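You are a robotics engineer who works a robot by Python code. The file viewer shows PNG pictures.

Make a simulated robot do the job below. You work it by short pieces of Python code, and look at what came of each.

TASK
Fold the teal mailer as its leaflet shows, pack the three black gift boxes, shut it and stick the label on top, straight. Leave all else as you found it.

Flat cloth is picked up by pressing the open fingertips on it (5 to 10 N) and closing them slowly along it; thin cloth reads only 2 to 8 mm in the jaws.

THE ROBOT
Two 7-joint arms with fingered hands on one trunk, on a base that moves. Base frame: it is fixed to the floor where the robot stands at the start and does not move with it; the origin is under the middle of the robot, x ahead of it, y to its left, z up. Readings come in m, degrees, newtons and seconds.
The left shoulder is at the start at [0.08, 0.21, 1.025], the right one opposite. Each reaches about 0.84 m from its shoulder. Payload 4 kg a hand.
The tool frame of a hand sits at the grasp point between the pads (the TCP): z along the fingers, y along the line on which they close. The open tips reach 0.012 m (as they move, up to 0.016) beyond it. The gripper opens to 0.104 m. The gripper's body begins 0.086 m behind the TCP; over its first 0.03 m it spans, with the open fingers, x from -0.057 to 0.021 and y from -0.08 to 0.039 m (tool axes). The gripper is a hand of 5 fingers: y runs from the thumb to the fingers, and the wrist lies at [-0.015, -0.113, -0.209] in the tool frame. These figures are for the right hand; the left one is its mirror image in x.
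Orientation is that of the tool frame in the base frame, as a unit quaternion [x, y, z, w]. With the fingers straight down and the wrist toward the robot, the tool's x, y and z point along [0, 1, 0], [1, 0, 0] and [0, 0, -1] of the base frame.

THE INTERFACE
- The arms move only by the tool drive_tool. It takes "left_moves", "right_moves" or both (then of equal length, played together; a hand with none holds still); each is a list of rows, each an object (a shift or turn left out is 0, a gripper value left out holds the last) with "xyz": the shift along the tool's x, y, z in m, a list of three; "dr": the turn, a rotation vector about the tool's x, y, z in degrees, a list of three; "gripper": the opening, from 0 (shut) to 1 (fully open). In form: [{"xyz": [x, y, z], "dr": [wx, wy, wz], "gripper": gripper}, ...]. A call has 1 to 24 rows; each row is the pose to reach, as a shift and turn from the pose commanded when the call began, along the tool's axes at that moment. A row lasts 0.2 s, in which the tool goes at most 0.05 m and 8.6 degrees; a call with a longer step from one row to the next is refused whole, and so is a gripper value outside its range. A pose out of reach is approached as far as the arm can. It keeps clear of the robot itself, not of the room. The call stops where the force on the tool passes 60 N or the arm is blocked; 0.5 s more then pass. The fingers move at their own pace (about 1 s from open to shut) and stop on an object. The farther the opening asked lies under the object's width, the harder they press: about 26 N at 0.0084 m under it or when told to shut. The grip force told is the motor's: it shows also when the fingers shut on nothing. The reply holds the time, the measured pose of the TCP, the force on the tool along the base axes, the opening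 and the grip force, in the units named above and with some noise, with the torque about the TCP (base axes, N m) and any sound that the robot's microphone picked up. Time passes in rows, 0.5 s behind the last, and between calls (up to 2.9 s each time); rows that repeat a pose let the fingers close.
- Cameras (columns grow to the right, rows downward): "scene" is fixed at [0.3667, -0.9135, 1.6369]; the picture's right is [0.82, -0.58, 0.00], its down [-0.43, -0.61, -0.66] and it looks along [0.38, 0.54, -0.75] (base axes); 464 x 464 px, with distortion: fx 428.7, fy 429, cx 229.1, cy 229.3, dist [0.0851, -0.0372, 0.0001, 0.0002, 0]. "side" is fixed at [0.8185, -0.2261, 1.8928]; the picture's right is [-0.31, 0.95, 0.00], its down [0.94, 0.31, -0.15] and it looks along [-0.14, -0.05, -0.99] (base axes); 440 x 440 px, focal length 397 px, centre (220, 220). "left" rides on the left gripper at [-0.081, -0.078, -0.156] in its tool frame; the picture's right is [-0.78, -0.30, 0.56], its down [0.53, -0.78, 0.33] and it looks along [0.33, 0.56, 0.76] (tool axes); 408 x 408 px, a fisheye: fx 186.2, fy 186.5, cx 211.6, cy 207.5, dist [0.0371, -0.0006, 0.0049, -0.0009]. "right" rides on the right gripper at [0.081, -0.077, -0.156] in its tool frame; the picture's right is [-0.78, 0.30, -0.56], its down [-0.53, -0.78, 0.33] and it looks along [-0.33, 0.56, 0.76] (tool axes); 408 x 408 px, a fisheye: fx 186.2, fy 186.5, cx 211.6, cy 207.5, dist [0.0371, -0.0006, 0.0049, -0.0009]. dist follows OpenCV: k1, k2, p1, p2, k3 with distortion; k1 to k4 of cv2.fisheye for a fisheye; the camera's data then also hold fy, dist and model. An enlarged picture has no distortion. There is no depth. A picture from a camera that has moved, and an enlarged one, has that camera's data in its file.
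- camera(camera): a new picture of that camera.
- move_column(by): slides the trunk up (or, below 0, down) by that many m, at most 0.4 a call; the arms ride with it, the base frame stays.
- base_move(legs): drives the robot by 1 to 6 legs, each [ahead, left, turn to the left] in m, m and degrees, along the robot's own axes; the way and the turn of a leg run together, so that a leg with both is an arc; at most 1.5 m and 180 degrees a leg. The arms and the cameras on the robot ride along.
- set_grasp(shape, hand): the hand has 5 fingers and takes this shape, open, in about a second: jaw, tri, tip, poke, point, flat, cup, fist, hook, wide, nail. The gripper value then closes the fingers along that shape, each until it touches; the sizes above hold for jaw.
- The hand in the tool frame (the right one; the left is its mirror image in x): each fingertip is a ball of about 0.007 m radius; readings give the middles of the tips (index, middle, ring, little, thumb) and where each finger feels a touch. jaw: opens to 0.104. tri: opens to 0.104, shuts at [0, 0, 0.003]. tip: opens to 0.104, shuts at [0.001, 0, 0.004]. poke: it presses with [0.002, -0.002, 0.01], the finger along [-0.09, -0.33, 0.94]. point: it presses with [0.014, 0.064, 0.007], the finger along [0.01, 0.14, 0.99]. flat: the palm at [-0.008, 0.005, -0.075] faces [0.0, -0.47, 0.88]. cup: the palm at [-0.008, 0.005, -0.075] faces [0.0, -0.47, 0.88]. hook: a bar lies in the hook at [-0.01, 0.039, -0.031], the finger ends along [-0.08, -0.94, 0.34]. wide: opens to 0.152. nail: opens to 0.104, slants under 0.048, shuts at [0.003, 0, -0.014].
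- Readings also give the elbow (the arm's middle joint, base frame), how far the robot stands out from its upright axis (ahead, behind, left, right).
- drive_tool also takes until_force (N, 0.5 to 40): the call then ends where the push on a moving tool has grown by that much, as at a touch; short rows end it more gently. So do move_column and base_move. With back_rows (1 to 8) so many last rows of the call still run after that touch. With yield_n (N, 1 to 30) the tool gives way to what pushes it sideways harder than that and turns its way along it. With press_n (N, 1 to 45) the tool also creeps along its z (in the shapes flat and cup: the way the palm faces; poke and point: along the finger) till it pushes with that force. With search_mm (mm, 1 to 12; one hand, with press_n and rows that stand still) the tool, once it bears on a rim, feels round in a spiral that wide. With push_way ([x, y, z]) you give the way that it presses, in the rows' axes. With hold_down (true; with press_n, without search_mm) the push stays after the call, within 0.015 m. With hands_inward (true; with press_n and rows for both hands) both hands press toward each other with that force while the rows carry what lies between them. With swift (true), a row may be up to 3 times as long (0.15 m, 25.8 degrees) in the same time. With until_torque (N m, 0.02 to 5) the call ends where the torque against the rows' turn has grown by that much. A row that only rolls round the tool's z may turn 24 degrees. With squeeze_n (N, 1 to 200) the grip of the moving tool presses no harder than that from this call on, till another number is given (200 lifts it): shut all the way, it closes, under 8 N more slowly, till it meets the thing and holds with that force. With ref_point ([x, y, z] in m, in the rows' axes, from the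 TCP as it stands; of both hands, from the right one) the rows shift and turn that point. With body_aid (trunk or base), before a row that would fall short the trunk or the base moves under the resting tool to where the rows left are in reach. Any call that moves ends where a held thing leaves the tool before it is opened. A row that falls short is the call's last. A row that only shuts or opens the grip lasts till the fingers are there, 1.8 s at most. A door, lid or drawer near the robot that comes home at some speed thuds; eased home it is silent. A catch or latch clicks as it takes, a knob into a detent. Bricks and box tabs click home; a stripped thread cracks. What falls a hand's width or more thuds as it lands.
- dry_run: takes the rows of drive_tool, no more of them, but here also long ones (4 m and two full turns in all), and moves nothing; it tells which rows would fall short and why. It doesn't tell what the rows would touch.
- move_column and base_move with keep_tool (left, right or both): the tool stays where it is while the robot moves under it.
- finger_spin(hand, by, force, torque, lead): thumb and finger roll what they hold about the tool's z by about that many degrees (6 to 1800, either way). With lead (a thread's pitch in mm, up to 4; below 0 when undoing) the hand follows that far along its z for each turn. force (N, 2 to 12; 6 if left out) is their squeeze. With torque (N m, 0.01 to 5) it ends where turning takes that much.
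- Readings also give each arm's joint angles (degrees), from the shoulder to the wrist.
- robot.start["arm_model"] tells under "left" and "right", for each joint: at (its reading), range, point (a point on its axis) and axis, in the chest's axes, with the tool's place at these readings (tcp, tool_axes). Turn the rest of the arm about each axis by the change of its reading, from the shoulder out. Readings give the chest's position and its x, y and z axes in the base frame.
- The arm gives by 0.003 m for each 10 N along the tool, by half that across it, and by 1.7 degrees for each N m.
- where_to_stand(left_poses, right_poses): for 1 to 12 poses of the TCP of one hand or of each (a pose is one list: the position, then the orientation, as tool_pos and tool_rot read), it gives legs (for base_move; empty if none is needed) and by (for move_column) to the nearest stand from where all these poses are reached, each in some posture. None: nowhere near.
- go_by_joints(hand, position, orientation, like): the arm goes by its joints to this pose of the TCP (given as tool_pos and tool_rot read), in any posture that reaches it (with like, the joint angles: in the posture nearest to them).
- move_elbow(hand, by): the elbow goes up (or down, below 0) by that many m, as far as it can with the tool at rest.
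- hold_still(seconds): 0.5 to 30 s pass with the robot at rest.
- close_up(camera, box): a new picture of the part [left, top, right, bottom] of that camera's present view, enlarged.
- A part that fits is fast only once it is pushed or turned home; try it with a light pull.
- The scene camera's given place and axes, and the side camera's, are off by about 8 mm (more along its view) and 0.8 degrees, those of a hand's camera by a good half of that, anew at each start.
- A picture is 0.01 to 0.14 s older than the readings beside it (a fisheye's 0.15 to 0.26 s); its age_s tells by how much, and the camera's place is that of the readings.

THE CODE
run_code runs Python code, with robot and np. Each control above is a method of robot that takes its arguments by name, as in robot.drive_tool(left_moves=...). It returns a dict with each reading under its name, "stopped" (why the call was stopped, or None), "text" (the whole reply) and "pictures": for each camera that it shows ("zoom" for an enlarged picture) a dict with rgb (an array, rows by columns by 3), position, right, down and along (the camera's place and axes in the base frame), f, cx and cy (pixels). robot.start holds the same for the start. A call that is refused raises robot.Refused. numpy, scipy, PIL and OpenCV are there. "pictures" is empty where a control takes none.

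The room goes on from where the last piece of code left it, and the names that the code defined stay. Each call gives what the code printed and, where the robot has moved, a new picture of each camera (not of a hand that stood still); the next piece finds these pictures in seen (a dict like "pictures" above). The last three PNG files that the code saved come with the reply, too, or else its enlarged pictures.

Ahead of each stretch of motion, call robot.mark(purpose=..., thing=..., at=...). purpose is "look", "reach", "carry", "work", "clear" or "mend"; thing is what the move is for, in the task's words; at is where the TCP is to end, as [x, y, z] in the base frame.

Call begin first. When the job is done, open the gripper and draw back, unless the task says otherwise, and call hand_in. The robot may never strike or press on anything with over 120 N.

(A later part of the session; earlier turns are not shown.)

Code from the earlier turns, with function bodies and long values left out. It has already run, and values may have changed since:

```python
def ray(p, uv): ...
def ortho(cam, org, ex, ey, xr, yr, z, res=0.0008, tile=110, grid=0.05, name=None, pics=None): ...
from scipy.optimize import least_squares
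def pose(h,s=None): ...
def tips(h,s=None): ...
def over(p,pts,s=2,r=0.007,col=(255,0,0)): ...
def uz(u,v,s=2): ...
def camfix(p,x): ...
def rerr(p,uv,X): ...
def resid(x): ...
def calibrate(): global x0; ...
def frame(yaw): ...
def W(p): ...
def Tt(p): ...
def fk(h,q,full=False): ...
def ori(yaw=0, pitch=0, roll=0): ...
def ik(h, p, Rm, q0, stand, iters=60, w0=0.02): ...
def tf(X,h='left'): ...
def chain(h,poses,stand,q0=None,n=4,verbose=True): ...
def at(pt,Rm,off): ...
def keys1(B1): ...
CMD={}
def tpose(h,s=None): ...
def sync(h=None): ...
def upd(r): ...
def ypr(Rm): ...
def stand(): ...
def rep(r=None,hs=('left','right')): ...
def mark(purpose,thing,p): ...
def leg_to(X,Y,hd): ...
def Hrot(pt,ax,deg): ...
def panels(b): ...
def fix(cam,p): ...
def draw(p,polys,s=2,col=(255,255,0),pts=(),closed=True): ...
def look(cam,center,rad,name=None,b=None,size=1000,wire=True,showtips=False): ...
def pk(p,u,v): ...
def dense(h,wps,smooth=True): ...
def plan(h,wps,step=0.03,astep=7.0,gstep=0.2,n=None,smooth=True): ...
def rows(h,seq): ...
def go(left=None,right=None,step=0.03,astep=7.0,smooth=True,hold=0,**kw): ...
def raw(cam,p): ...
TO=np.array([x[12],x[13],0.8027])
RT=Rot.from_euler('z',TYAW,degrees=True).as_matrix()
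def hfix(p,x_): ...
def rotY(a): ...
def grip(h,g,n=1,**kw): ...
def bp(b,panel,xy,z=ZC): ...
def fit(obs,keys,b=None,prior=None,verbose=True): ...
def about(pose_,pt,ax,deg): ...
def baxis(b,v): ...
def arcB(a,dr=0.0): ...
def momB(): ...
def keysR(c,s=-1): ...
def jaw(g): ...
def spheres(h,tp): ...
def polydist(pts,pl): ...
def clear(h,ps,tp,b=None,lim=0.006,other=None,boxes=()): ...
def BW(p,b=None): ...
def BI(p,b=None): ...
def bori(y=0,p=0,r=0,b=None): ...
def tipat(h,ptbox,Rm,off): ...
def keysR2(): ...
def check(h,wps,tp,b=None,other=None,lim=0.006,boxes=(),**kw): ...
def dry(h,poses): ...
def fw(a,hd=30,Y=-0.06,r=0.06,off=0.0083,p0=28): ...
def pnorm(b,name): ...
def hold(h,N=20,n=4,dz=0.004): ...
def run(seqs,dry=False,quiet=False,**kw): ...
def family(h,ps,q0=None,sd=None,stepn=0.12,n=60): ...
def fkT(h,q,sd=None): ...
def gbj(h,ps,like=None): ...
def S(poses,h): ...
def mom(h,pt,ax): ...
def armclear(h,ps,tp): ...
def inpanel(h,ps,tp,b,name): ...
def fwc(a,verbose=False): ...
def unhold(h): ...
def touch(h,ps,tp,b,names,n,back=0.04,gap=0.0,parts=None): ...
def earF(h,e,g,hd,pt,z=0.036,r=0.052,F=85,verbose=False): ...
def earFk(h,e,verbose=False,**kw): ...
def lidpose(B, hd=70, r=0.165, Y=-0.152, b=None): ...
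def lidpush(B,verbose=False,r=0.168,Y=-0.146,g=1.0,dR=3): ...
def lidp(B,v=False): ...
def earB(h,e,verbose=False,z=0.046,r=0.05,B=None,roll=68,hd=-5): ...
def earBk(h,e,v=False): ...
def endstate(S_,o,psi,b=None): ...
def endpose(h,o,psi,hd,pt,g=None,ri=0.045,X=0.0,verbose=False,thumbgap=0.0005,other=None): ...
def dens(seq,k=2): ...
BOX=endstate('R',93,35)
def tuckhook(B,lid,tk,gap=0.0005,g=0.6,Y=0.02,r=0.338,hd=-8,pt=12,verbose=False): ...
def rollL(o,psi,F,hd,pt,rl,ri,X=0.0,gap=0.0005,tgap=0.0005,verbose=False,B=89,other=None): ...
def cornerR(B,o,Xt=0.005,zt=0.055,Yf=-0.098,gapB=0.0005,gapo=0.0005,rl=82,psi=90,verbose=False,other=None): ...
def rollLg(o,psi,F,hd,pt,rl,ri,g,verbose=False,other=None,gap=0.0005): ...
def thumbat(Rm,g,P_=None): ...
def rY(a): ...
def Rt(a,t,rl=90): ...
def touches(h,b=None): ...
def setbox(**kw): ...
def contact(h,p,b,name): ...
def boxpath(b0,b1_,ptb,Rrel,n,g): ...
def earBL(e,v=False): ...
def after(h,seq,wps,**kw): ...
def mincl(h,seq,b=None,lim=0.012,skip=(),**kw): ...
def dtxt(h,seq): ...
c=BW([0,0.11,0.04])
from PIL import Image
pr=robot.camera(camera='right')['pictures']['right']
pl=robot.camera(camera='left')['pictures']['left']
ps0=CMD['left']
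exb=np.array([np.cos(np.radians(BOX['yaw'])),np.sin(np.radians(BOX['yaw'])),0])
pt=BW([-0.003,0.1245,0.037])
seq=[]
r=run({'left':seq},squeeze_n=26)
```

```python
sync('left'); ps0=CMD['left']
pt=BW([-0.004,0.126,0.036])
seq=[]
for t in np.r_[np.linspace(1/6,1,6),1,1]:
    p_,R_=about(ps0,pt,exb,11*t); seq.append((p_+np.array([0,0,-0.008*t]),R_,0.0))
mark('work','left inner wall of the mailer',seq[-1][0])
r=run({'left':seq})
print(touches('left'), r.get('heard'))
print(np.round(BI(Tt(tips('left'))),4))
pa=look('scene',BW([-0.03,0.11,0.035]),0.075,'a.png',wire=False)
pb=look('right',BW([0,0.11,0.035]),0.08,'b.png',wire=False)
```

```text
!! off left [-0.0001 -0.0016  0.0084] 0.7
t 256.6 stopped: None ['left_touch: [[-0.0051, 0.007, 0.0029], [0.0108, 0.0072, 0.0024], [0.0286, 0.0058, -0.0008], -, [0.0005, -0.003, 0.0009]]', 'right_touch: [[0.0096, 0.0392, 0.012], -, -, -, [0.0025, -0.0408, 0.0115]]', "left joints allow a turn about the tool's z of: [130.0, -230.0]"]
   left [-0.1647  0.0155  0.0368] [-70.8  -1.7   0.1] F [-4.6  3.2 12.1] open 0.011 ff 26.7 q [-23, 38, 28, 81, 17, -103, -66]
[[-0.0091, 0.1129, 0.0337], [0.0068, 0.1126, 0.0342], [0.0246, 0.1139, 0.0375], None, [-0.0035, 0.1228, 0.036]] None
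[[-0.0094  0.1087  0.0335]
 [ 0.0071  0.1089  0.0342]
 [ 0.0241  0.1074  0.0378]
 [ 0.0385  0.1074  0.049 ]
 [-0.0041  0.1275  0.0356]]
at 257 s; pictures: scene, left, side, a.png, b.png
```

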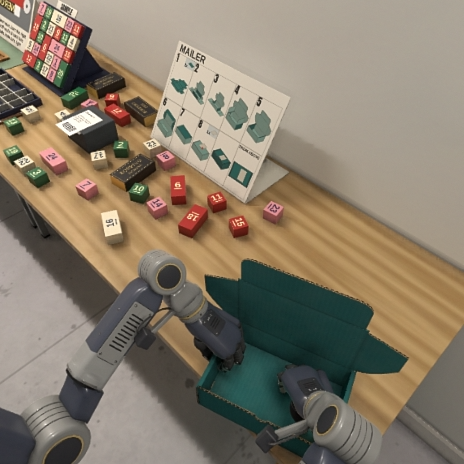

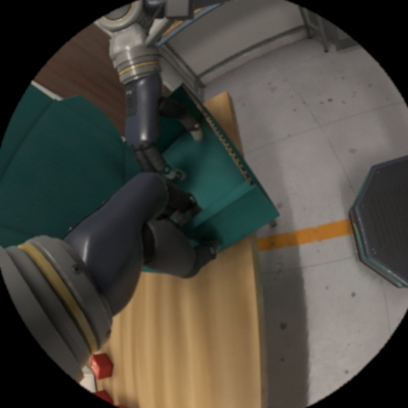

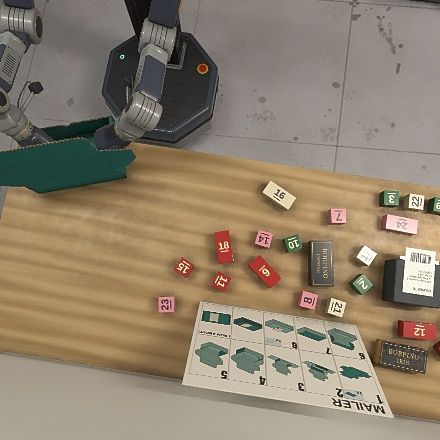

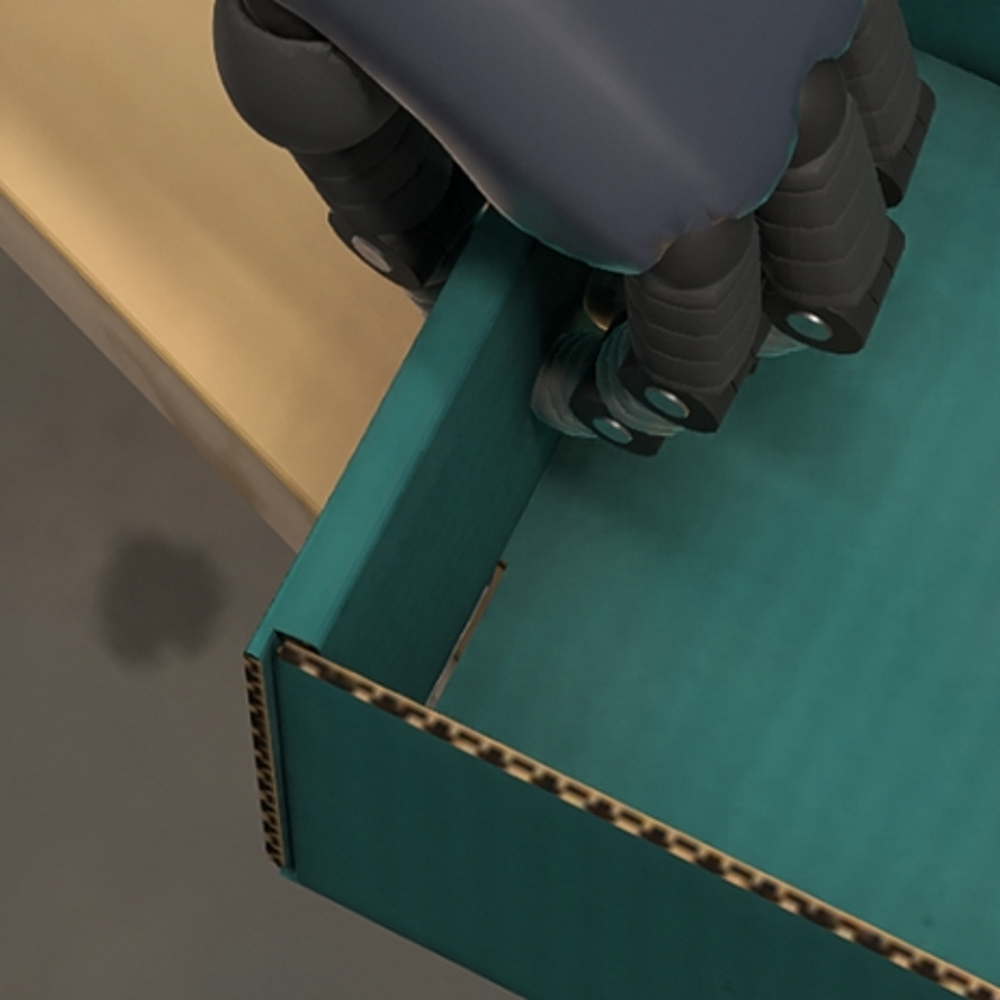

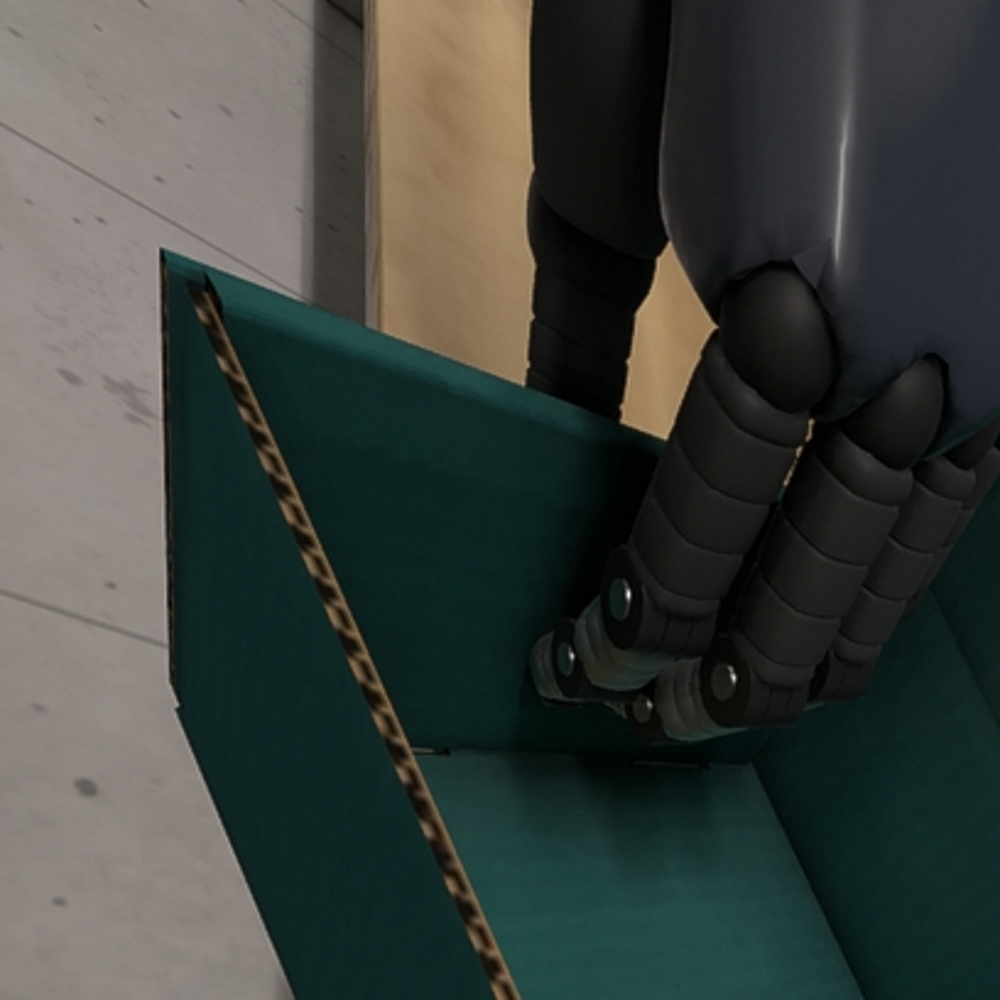

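```python
mark('work','left inner wall of the mailer',tpose('left')[0]-[0,0,0.002])
r=upd(robot.drive_tool(left_moves=[{'xyz':[0,0,0]}]*6,press_n=32)); rep(r); sync('left')
print(touches('left'), r.get('heard'))
print(np.round(BI(Tt(tips('left'))),4))
pa=look('scene',BW([-0.04,0.115,0.035]),0.06,'a.png',wire=False)
pb=look('right',BW([0,0.11,0.0]),0.05,'b.png',wire=False)
```

```text
t 258.1 stopped: None ['left_touch: [[-0.0047, 0.0052, 0.003], [0.0112, 0.0065, 0.0008], [0.028, 0.0061, -0.0012], -, [-0.0003, -0.0026, 0.0005]]', 'right_touch: [[0.0086, 0.0393, 0.0124], -, -, -, [0.0013, -0.0402, 0.0108]]', "left joints allow a turn about the tool's z of: [130.0, -220.0]", 'heard: click, click']
   left [-0.1648  0.0156  0.034 ] [-70.7  -1.2   0.7] F [-5.3  5.8 30.6] open 0.012 ff 25.9 q [-23, 37, 28, 81, 18, -101, -66]
   right [-0.1159 -0.1386  0.0115] [57.8  0.4 -0.9] F [ 2.8 -0.5 21.8] open 0.057 ff 0.9 q [7, 37, -16, 73, 37, -82, -47]
[[-0.0087, 0.1148, 0.0308], [0.0072, 0.1134, 0.0332], [0.0239, 0.1138, 0.0354], None, [-0.0043, 0.1225, 0.0336]] click, click
[[-0.0094  0.1096  0.0301]
 [ 0.0071  0.1091  0.0316]
 [ 0.024   0.1076  0.0354]
 [ 0.0384  0.1077  0.0467]
 [-0.0041  0.1277  0.0328]]
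at 258 s; pictures: scene, side, a.png, b.png
```

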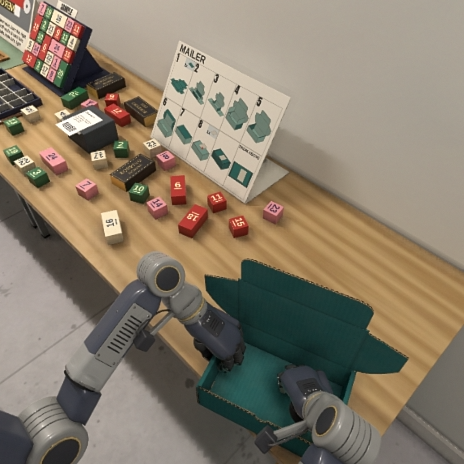

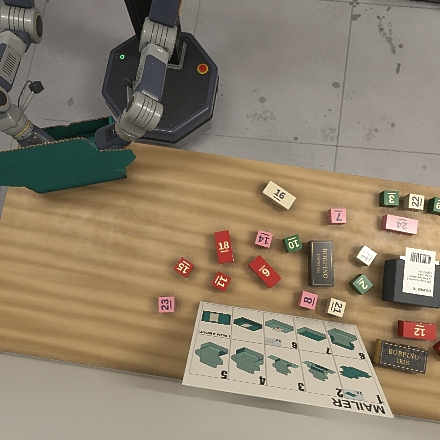

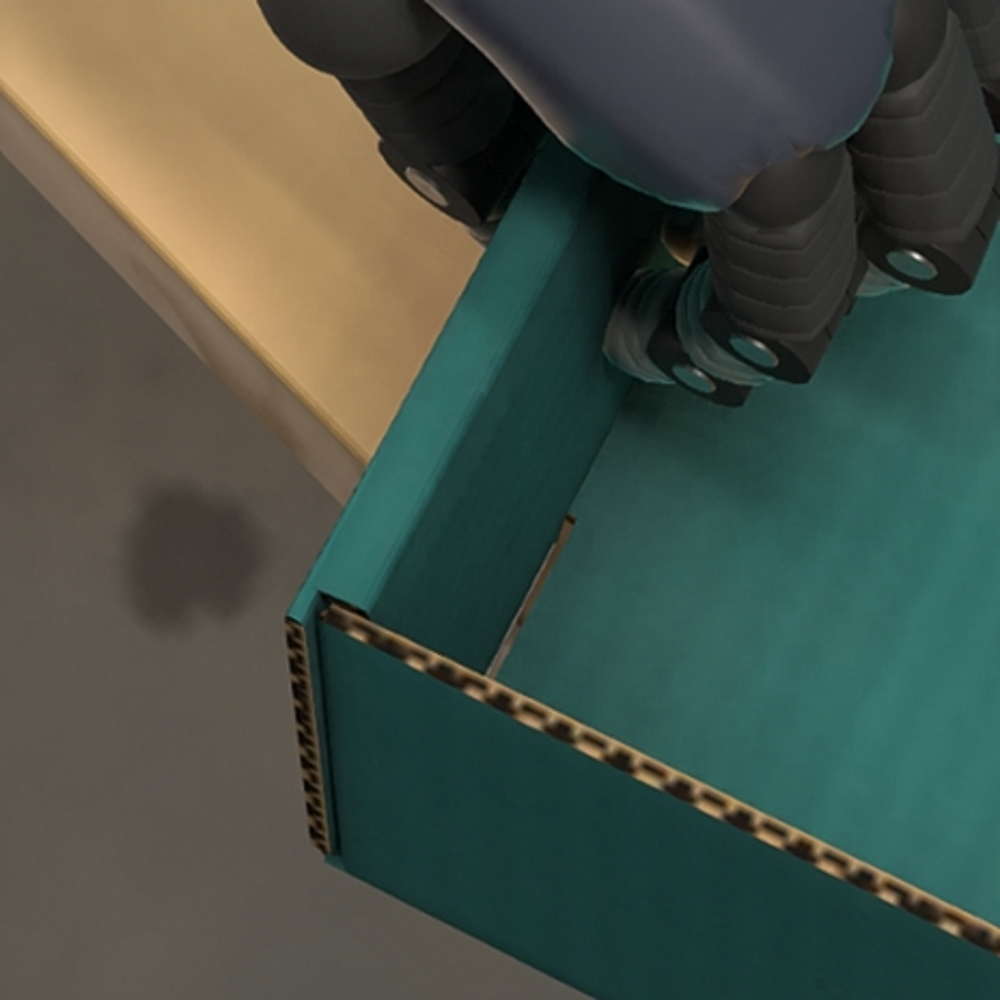

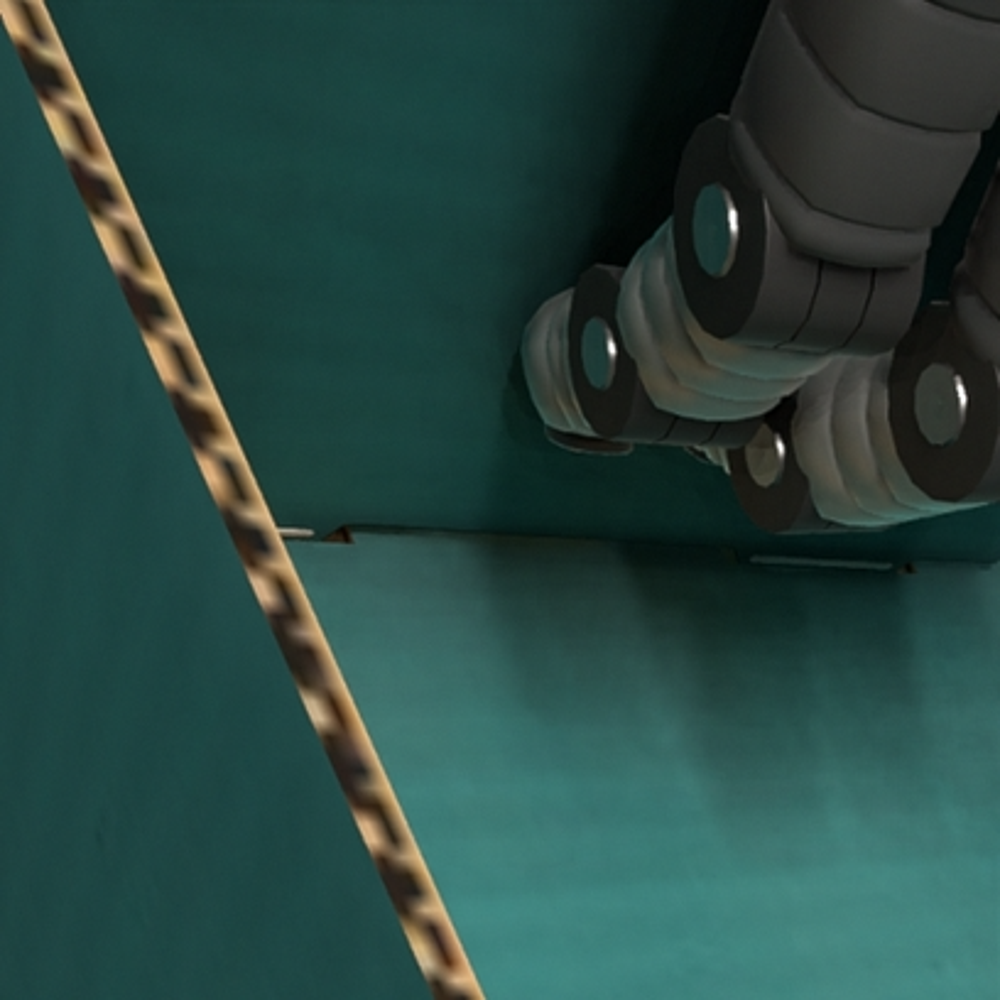

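```python
BOX.update(oL=90,sL=90,iL=90,F=90,B=90)
I=ortho('side',TO,RT[:,0],RT[:,1],(-0.22,0.44),(0.1,1.1),TO[2]+0.035,res=0.0007,name='a.png')
pb=look('scene',[0.22,0.93,0.03],0.22,'b.png',wire=False,size=1200)
pc=look('scene',[0.07,0.63,0.03],0.14,'c.png',wire=False)
print(I.size)
```

```text
(1429, 943)
at 258 s; pictures: a.png, b.png, c.png
```

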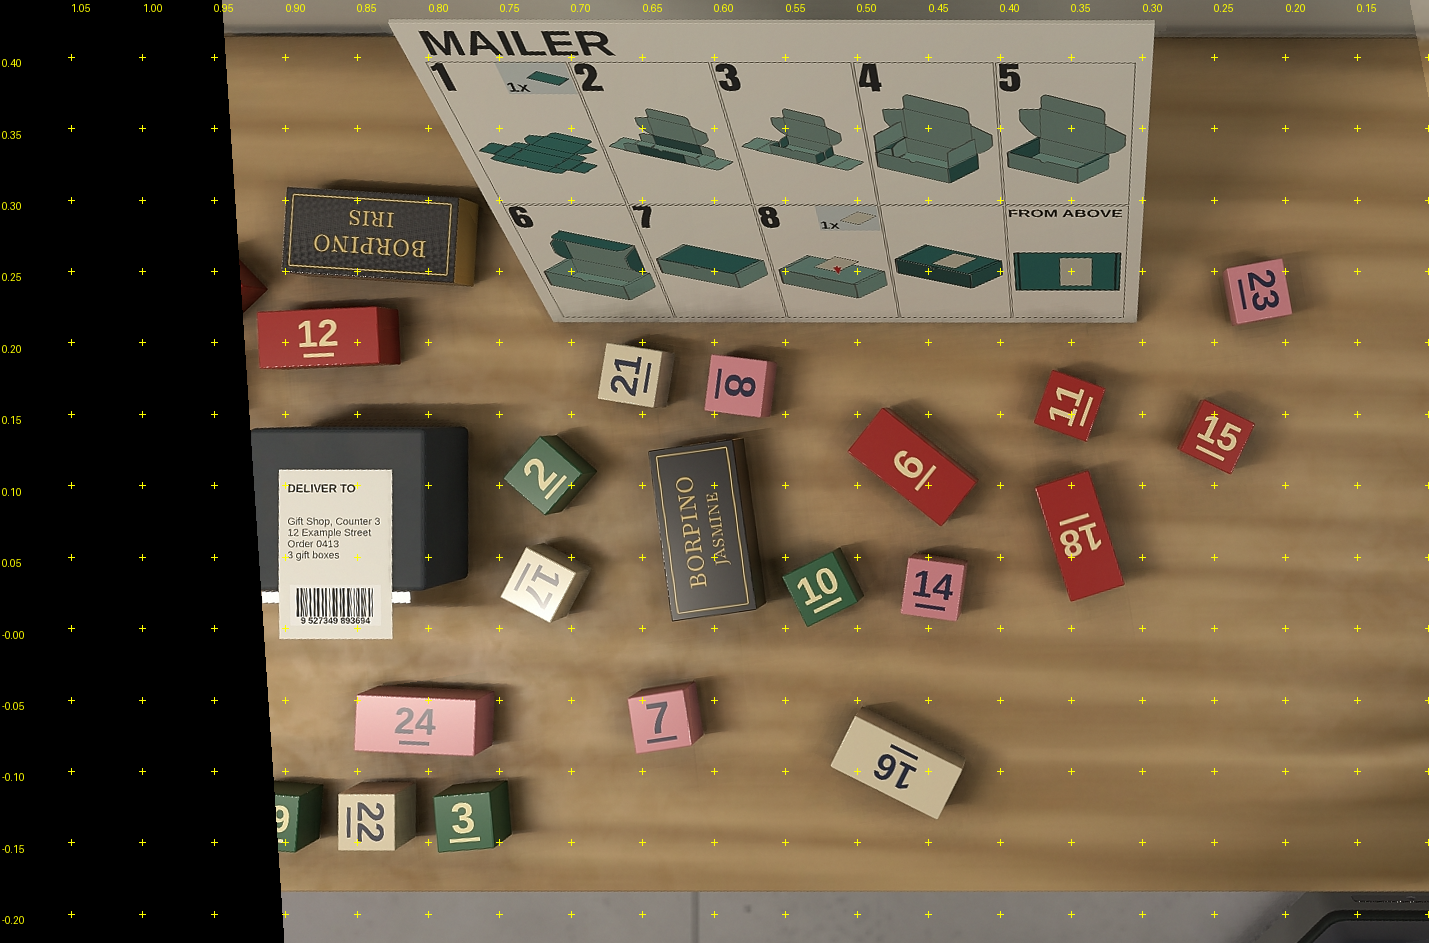

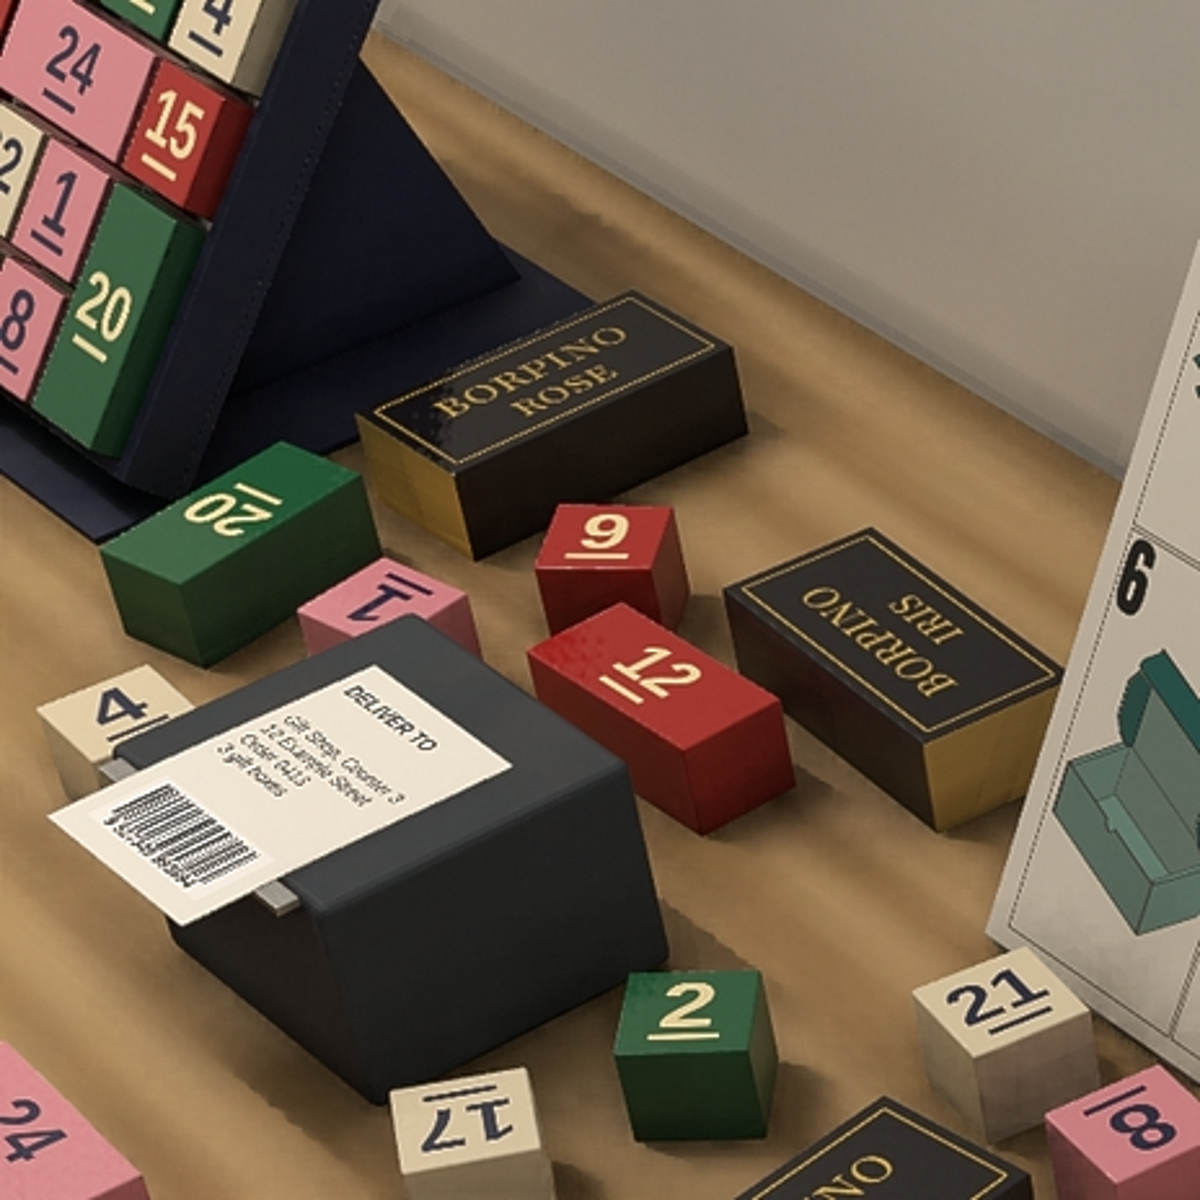

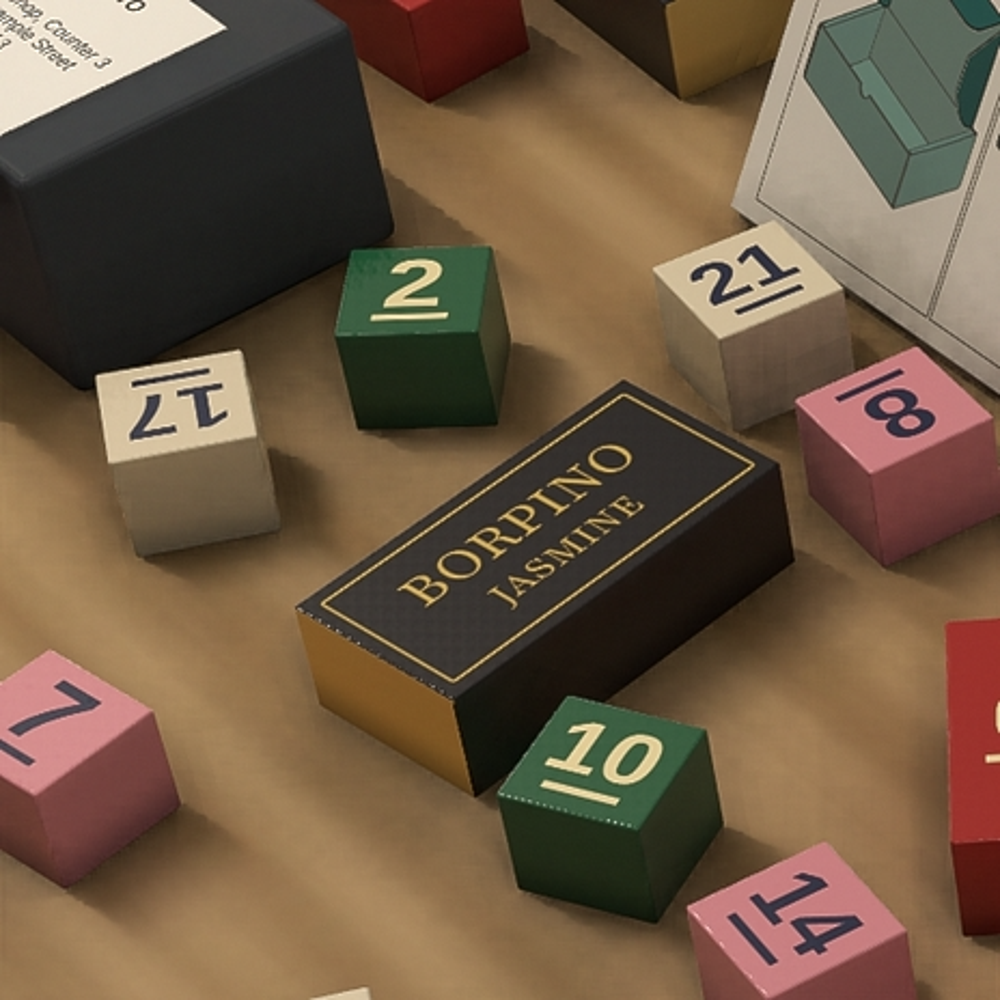

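```python
sb,sc_=pb,pc
sj=look('side',[0.07,0.62,0.03],0.11,'a.png',wire=False)
si=look('side',[0.2,0.82,0.05],0.13,'b.png',wire=False)
sl=look('side',[0.06,0.84,0.08],0.10,'c.png',wire=False)
```

```text
at 258 s; pictures: a.png, b.png, c.png
```

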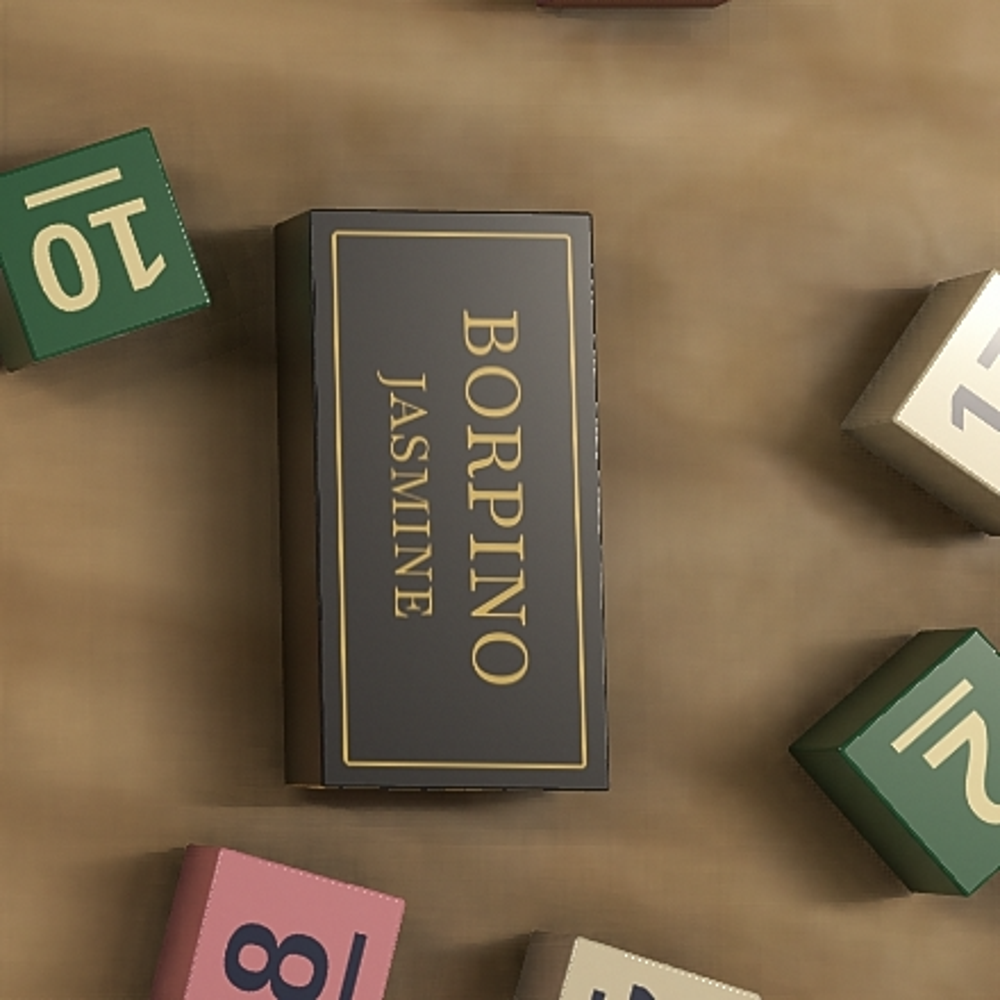

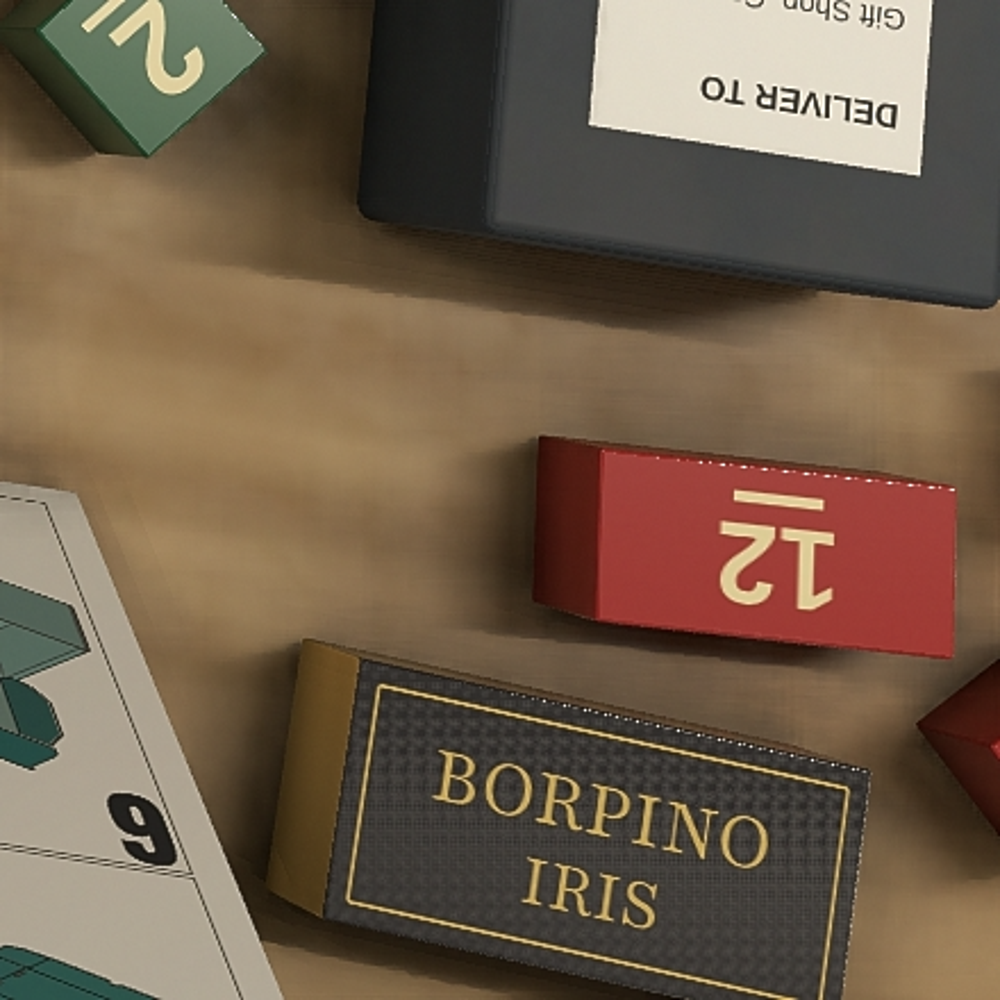

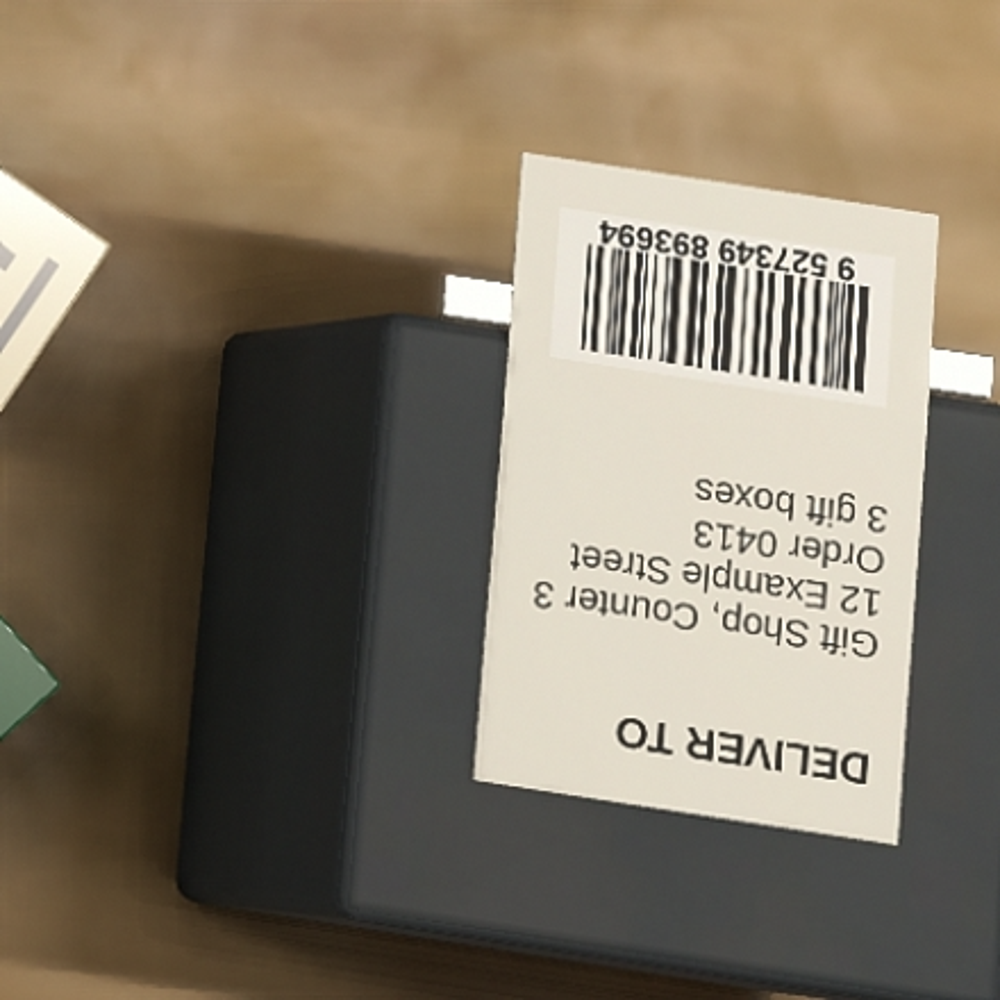

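```python
def cub(v,s):  # v: x,y,yaw,L,Wd,H ; s: (sx,sy,sz) sx along length, sy across, sz 0/1
    a=np.radians(v[2]); return np.array([v[0]+s[0]*v[3]/2*np.cos(a)-s[1]*v[4]/2*np.sin(a), v[1]+s[0]*v[3]/2*np.sin(a)+s[1]*v[4]/2*np.cos(a), s[2]*v[5]])
def cfit(obs,v0,free=(0,1,2,3,4,5)):
    v0=np.array(v0,float); scl=np.array([1e-3,1e-3,1,1e-3,1e-3,1e-3])
    def f(u):
        v=v0.copy(); v[list(free)]=u*scl[list(free)]
        return np.concatenate([np.cross(W(cub(v,s))-p['position'],ray(p,pk(p,*uv)[1]))/1e-3 for p,uv,s in obs])
    sol=least_squares(f,(v0/scl)[list(free)]); v=v0.copy(); v[list(free)]=sol.x*scl[list(free)]
    print(np.round(v,4),'res',np.round(np.linalg.norm(sol.fun.reshape(-1,3),axis=1),1)); return v
JAS=cfit([(sc_,(296,607),(-1,1,1)),(sc_,(455,700),(-1,-1,1)),(sc_,(779,464),(1,-1,1)),(sc_,(625,379),(1,1,1)),(sc_,(475,796),(-1,-1,0)),(sc_,(794,559),(1,-1,0)),(sc_,(320,705),(-1,1,0)),
  (sj,(310,210),(-1,-1,1)),(sj,(592,213),(-1,1,1)),(sj,(609,790),(1,1,1)),(sj,(324,786),(1,-1,1)),(sj,(275,227),(-1,-1,0)),(sj,(286,784),(1,-1,0))],[0.07,0.61,8,0.118,0.06,0.035])
IRI=cfit([(sb,(724,589),(1,1,1)),(sb,(872,528),(1,-1,1)),(sb,(923,743),(-1,1,1)),(sb,(938,829),(-1,1,0)),(sb,(738,672),(1,1,0)),
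  (si,(360,659),(-1,1,1)),(si,(871,770),(1,1,1)),(si,(325,918),(-1,-1,1)),(si,(303,639),(-1,1,0)),(si,(268,891),(-1,-1,0))],[0.275,0.84,87,0.118,0.06,0.035])
ROS=cfit([(sb,(357,415),(-1,1,1)),(sb,(456,503),(-1,-1,1)),(sb,(733,347),(1,-1,1)),(sb,(631,291),(1,1,1)),(sb,(474,560),(-1,-1,0)),(sb,(748,431),(1,-1,0))],[0.3,1.03,0,0.118,0.06,0.035])
LAB=cfit([(sb,(48,818),(-1,1,1)),(sb,(181,926),(-1,-1,1)),(sb,(513,765),(1,-1,1)),(sb,(376,665),(1,1,1)),(sl,(524,152),(-1,-1,1)),(sl,(939,215),(-1,1,1)),(sl,(898,845),(1,1,1)),(sl,(473,779),(1,-1,1))],[0.058,0.85,0,0.115,0.075,0.08])
```

```text
[0.069  0.6093 7.9886 0.1201 0.0593 0.0334] res [0.1 0.3 0.4 0.3 0.3 0.4 0.7 0.1 0.3 0.2 0.1 0.4 0.3]
[ 0.2764  0.8426 86.5656  0.1208  0.0595  0.0328] res [0.4 0.4 0.8 0.7 0.9 0.4 0.2 0.3 0.7 0.4]
[0.2847 1.061  2.8136 0.1222 0.0613 0.0299] res [3.2 5.9 2.3 1.4 0.7 1. ]
[0.0564 0.8464 0.0992 0.1143 0.0759 0.0736] res [0.7 0.4 0.5 0.5 0.1 0.2 0.2 0.4]
at 258 s; pictures: none, as the robot has not moved
```

```python
sr=look('scene',[0.27,1.05,0.02],0.13,'a.png',wire=False)
s2=look('scene',[0.15,1.2,0.1],0.40,'b.png',wire=False,size=1100)
I=ortho('scene',TO,RT[:,0],RT[:,1],(-0.22,0.44),(0.6,1.45),TO[2]+0.036,res=0.0008,name='c.png')
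```

```text
at 258 s; pictures: a.png, b.png, c.png
```

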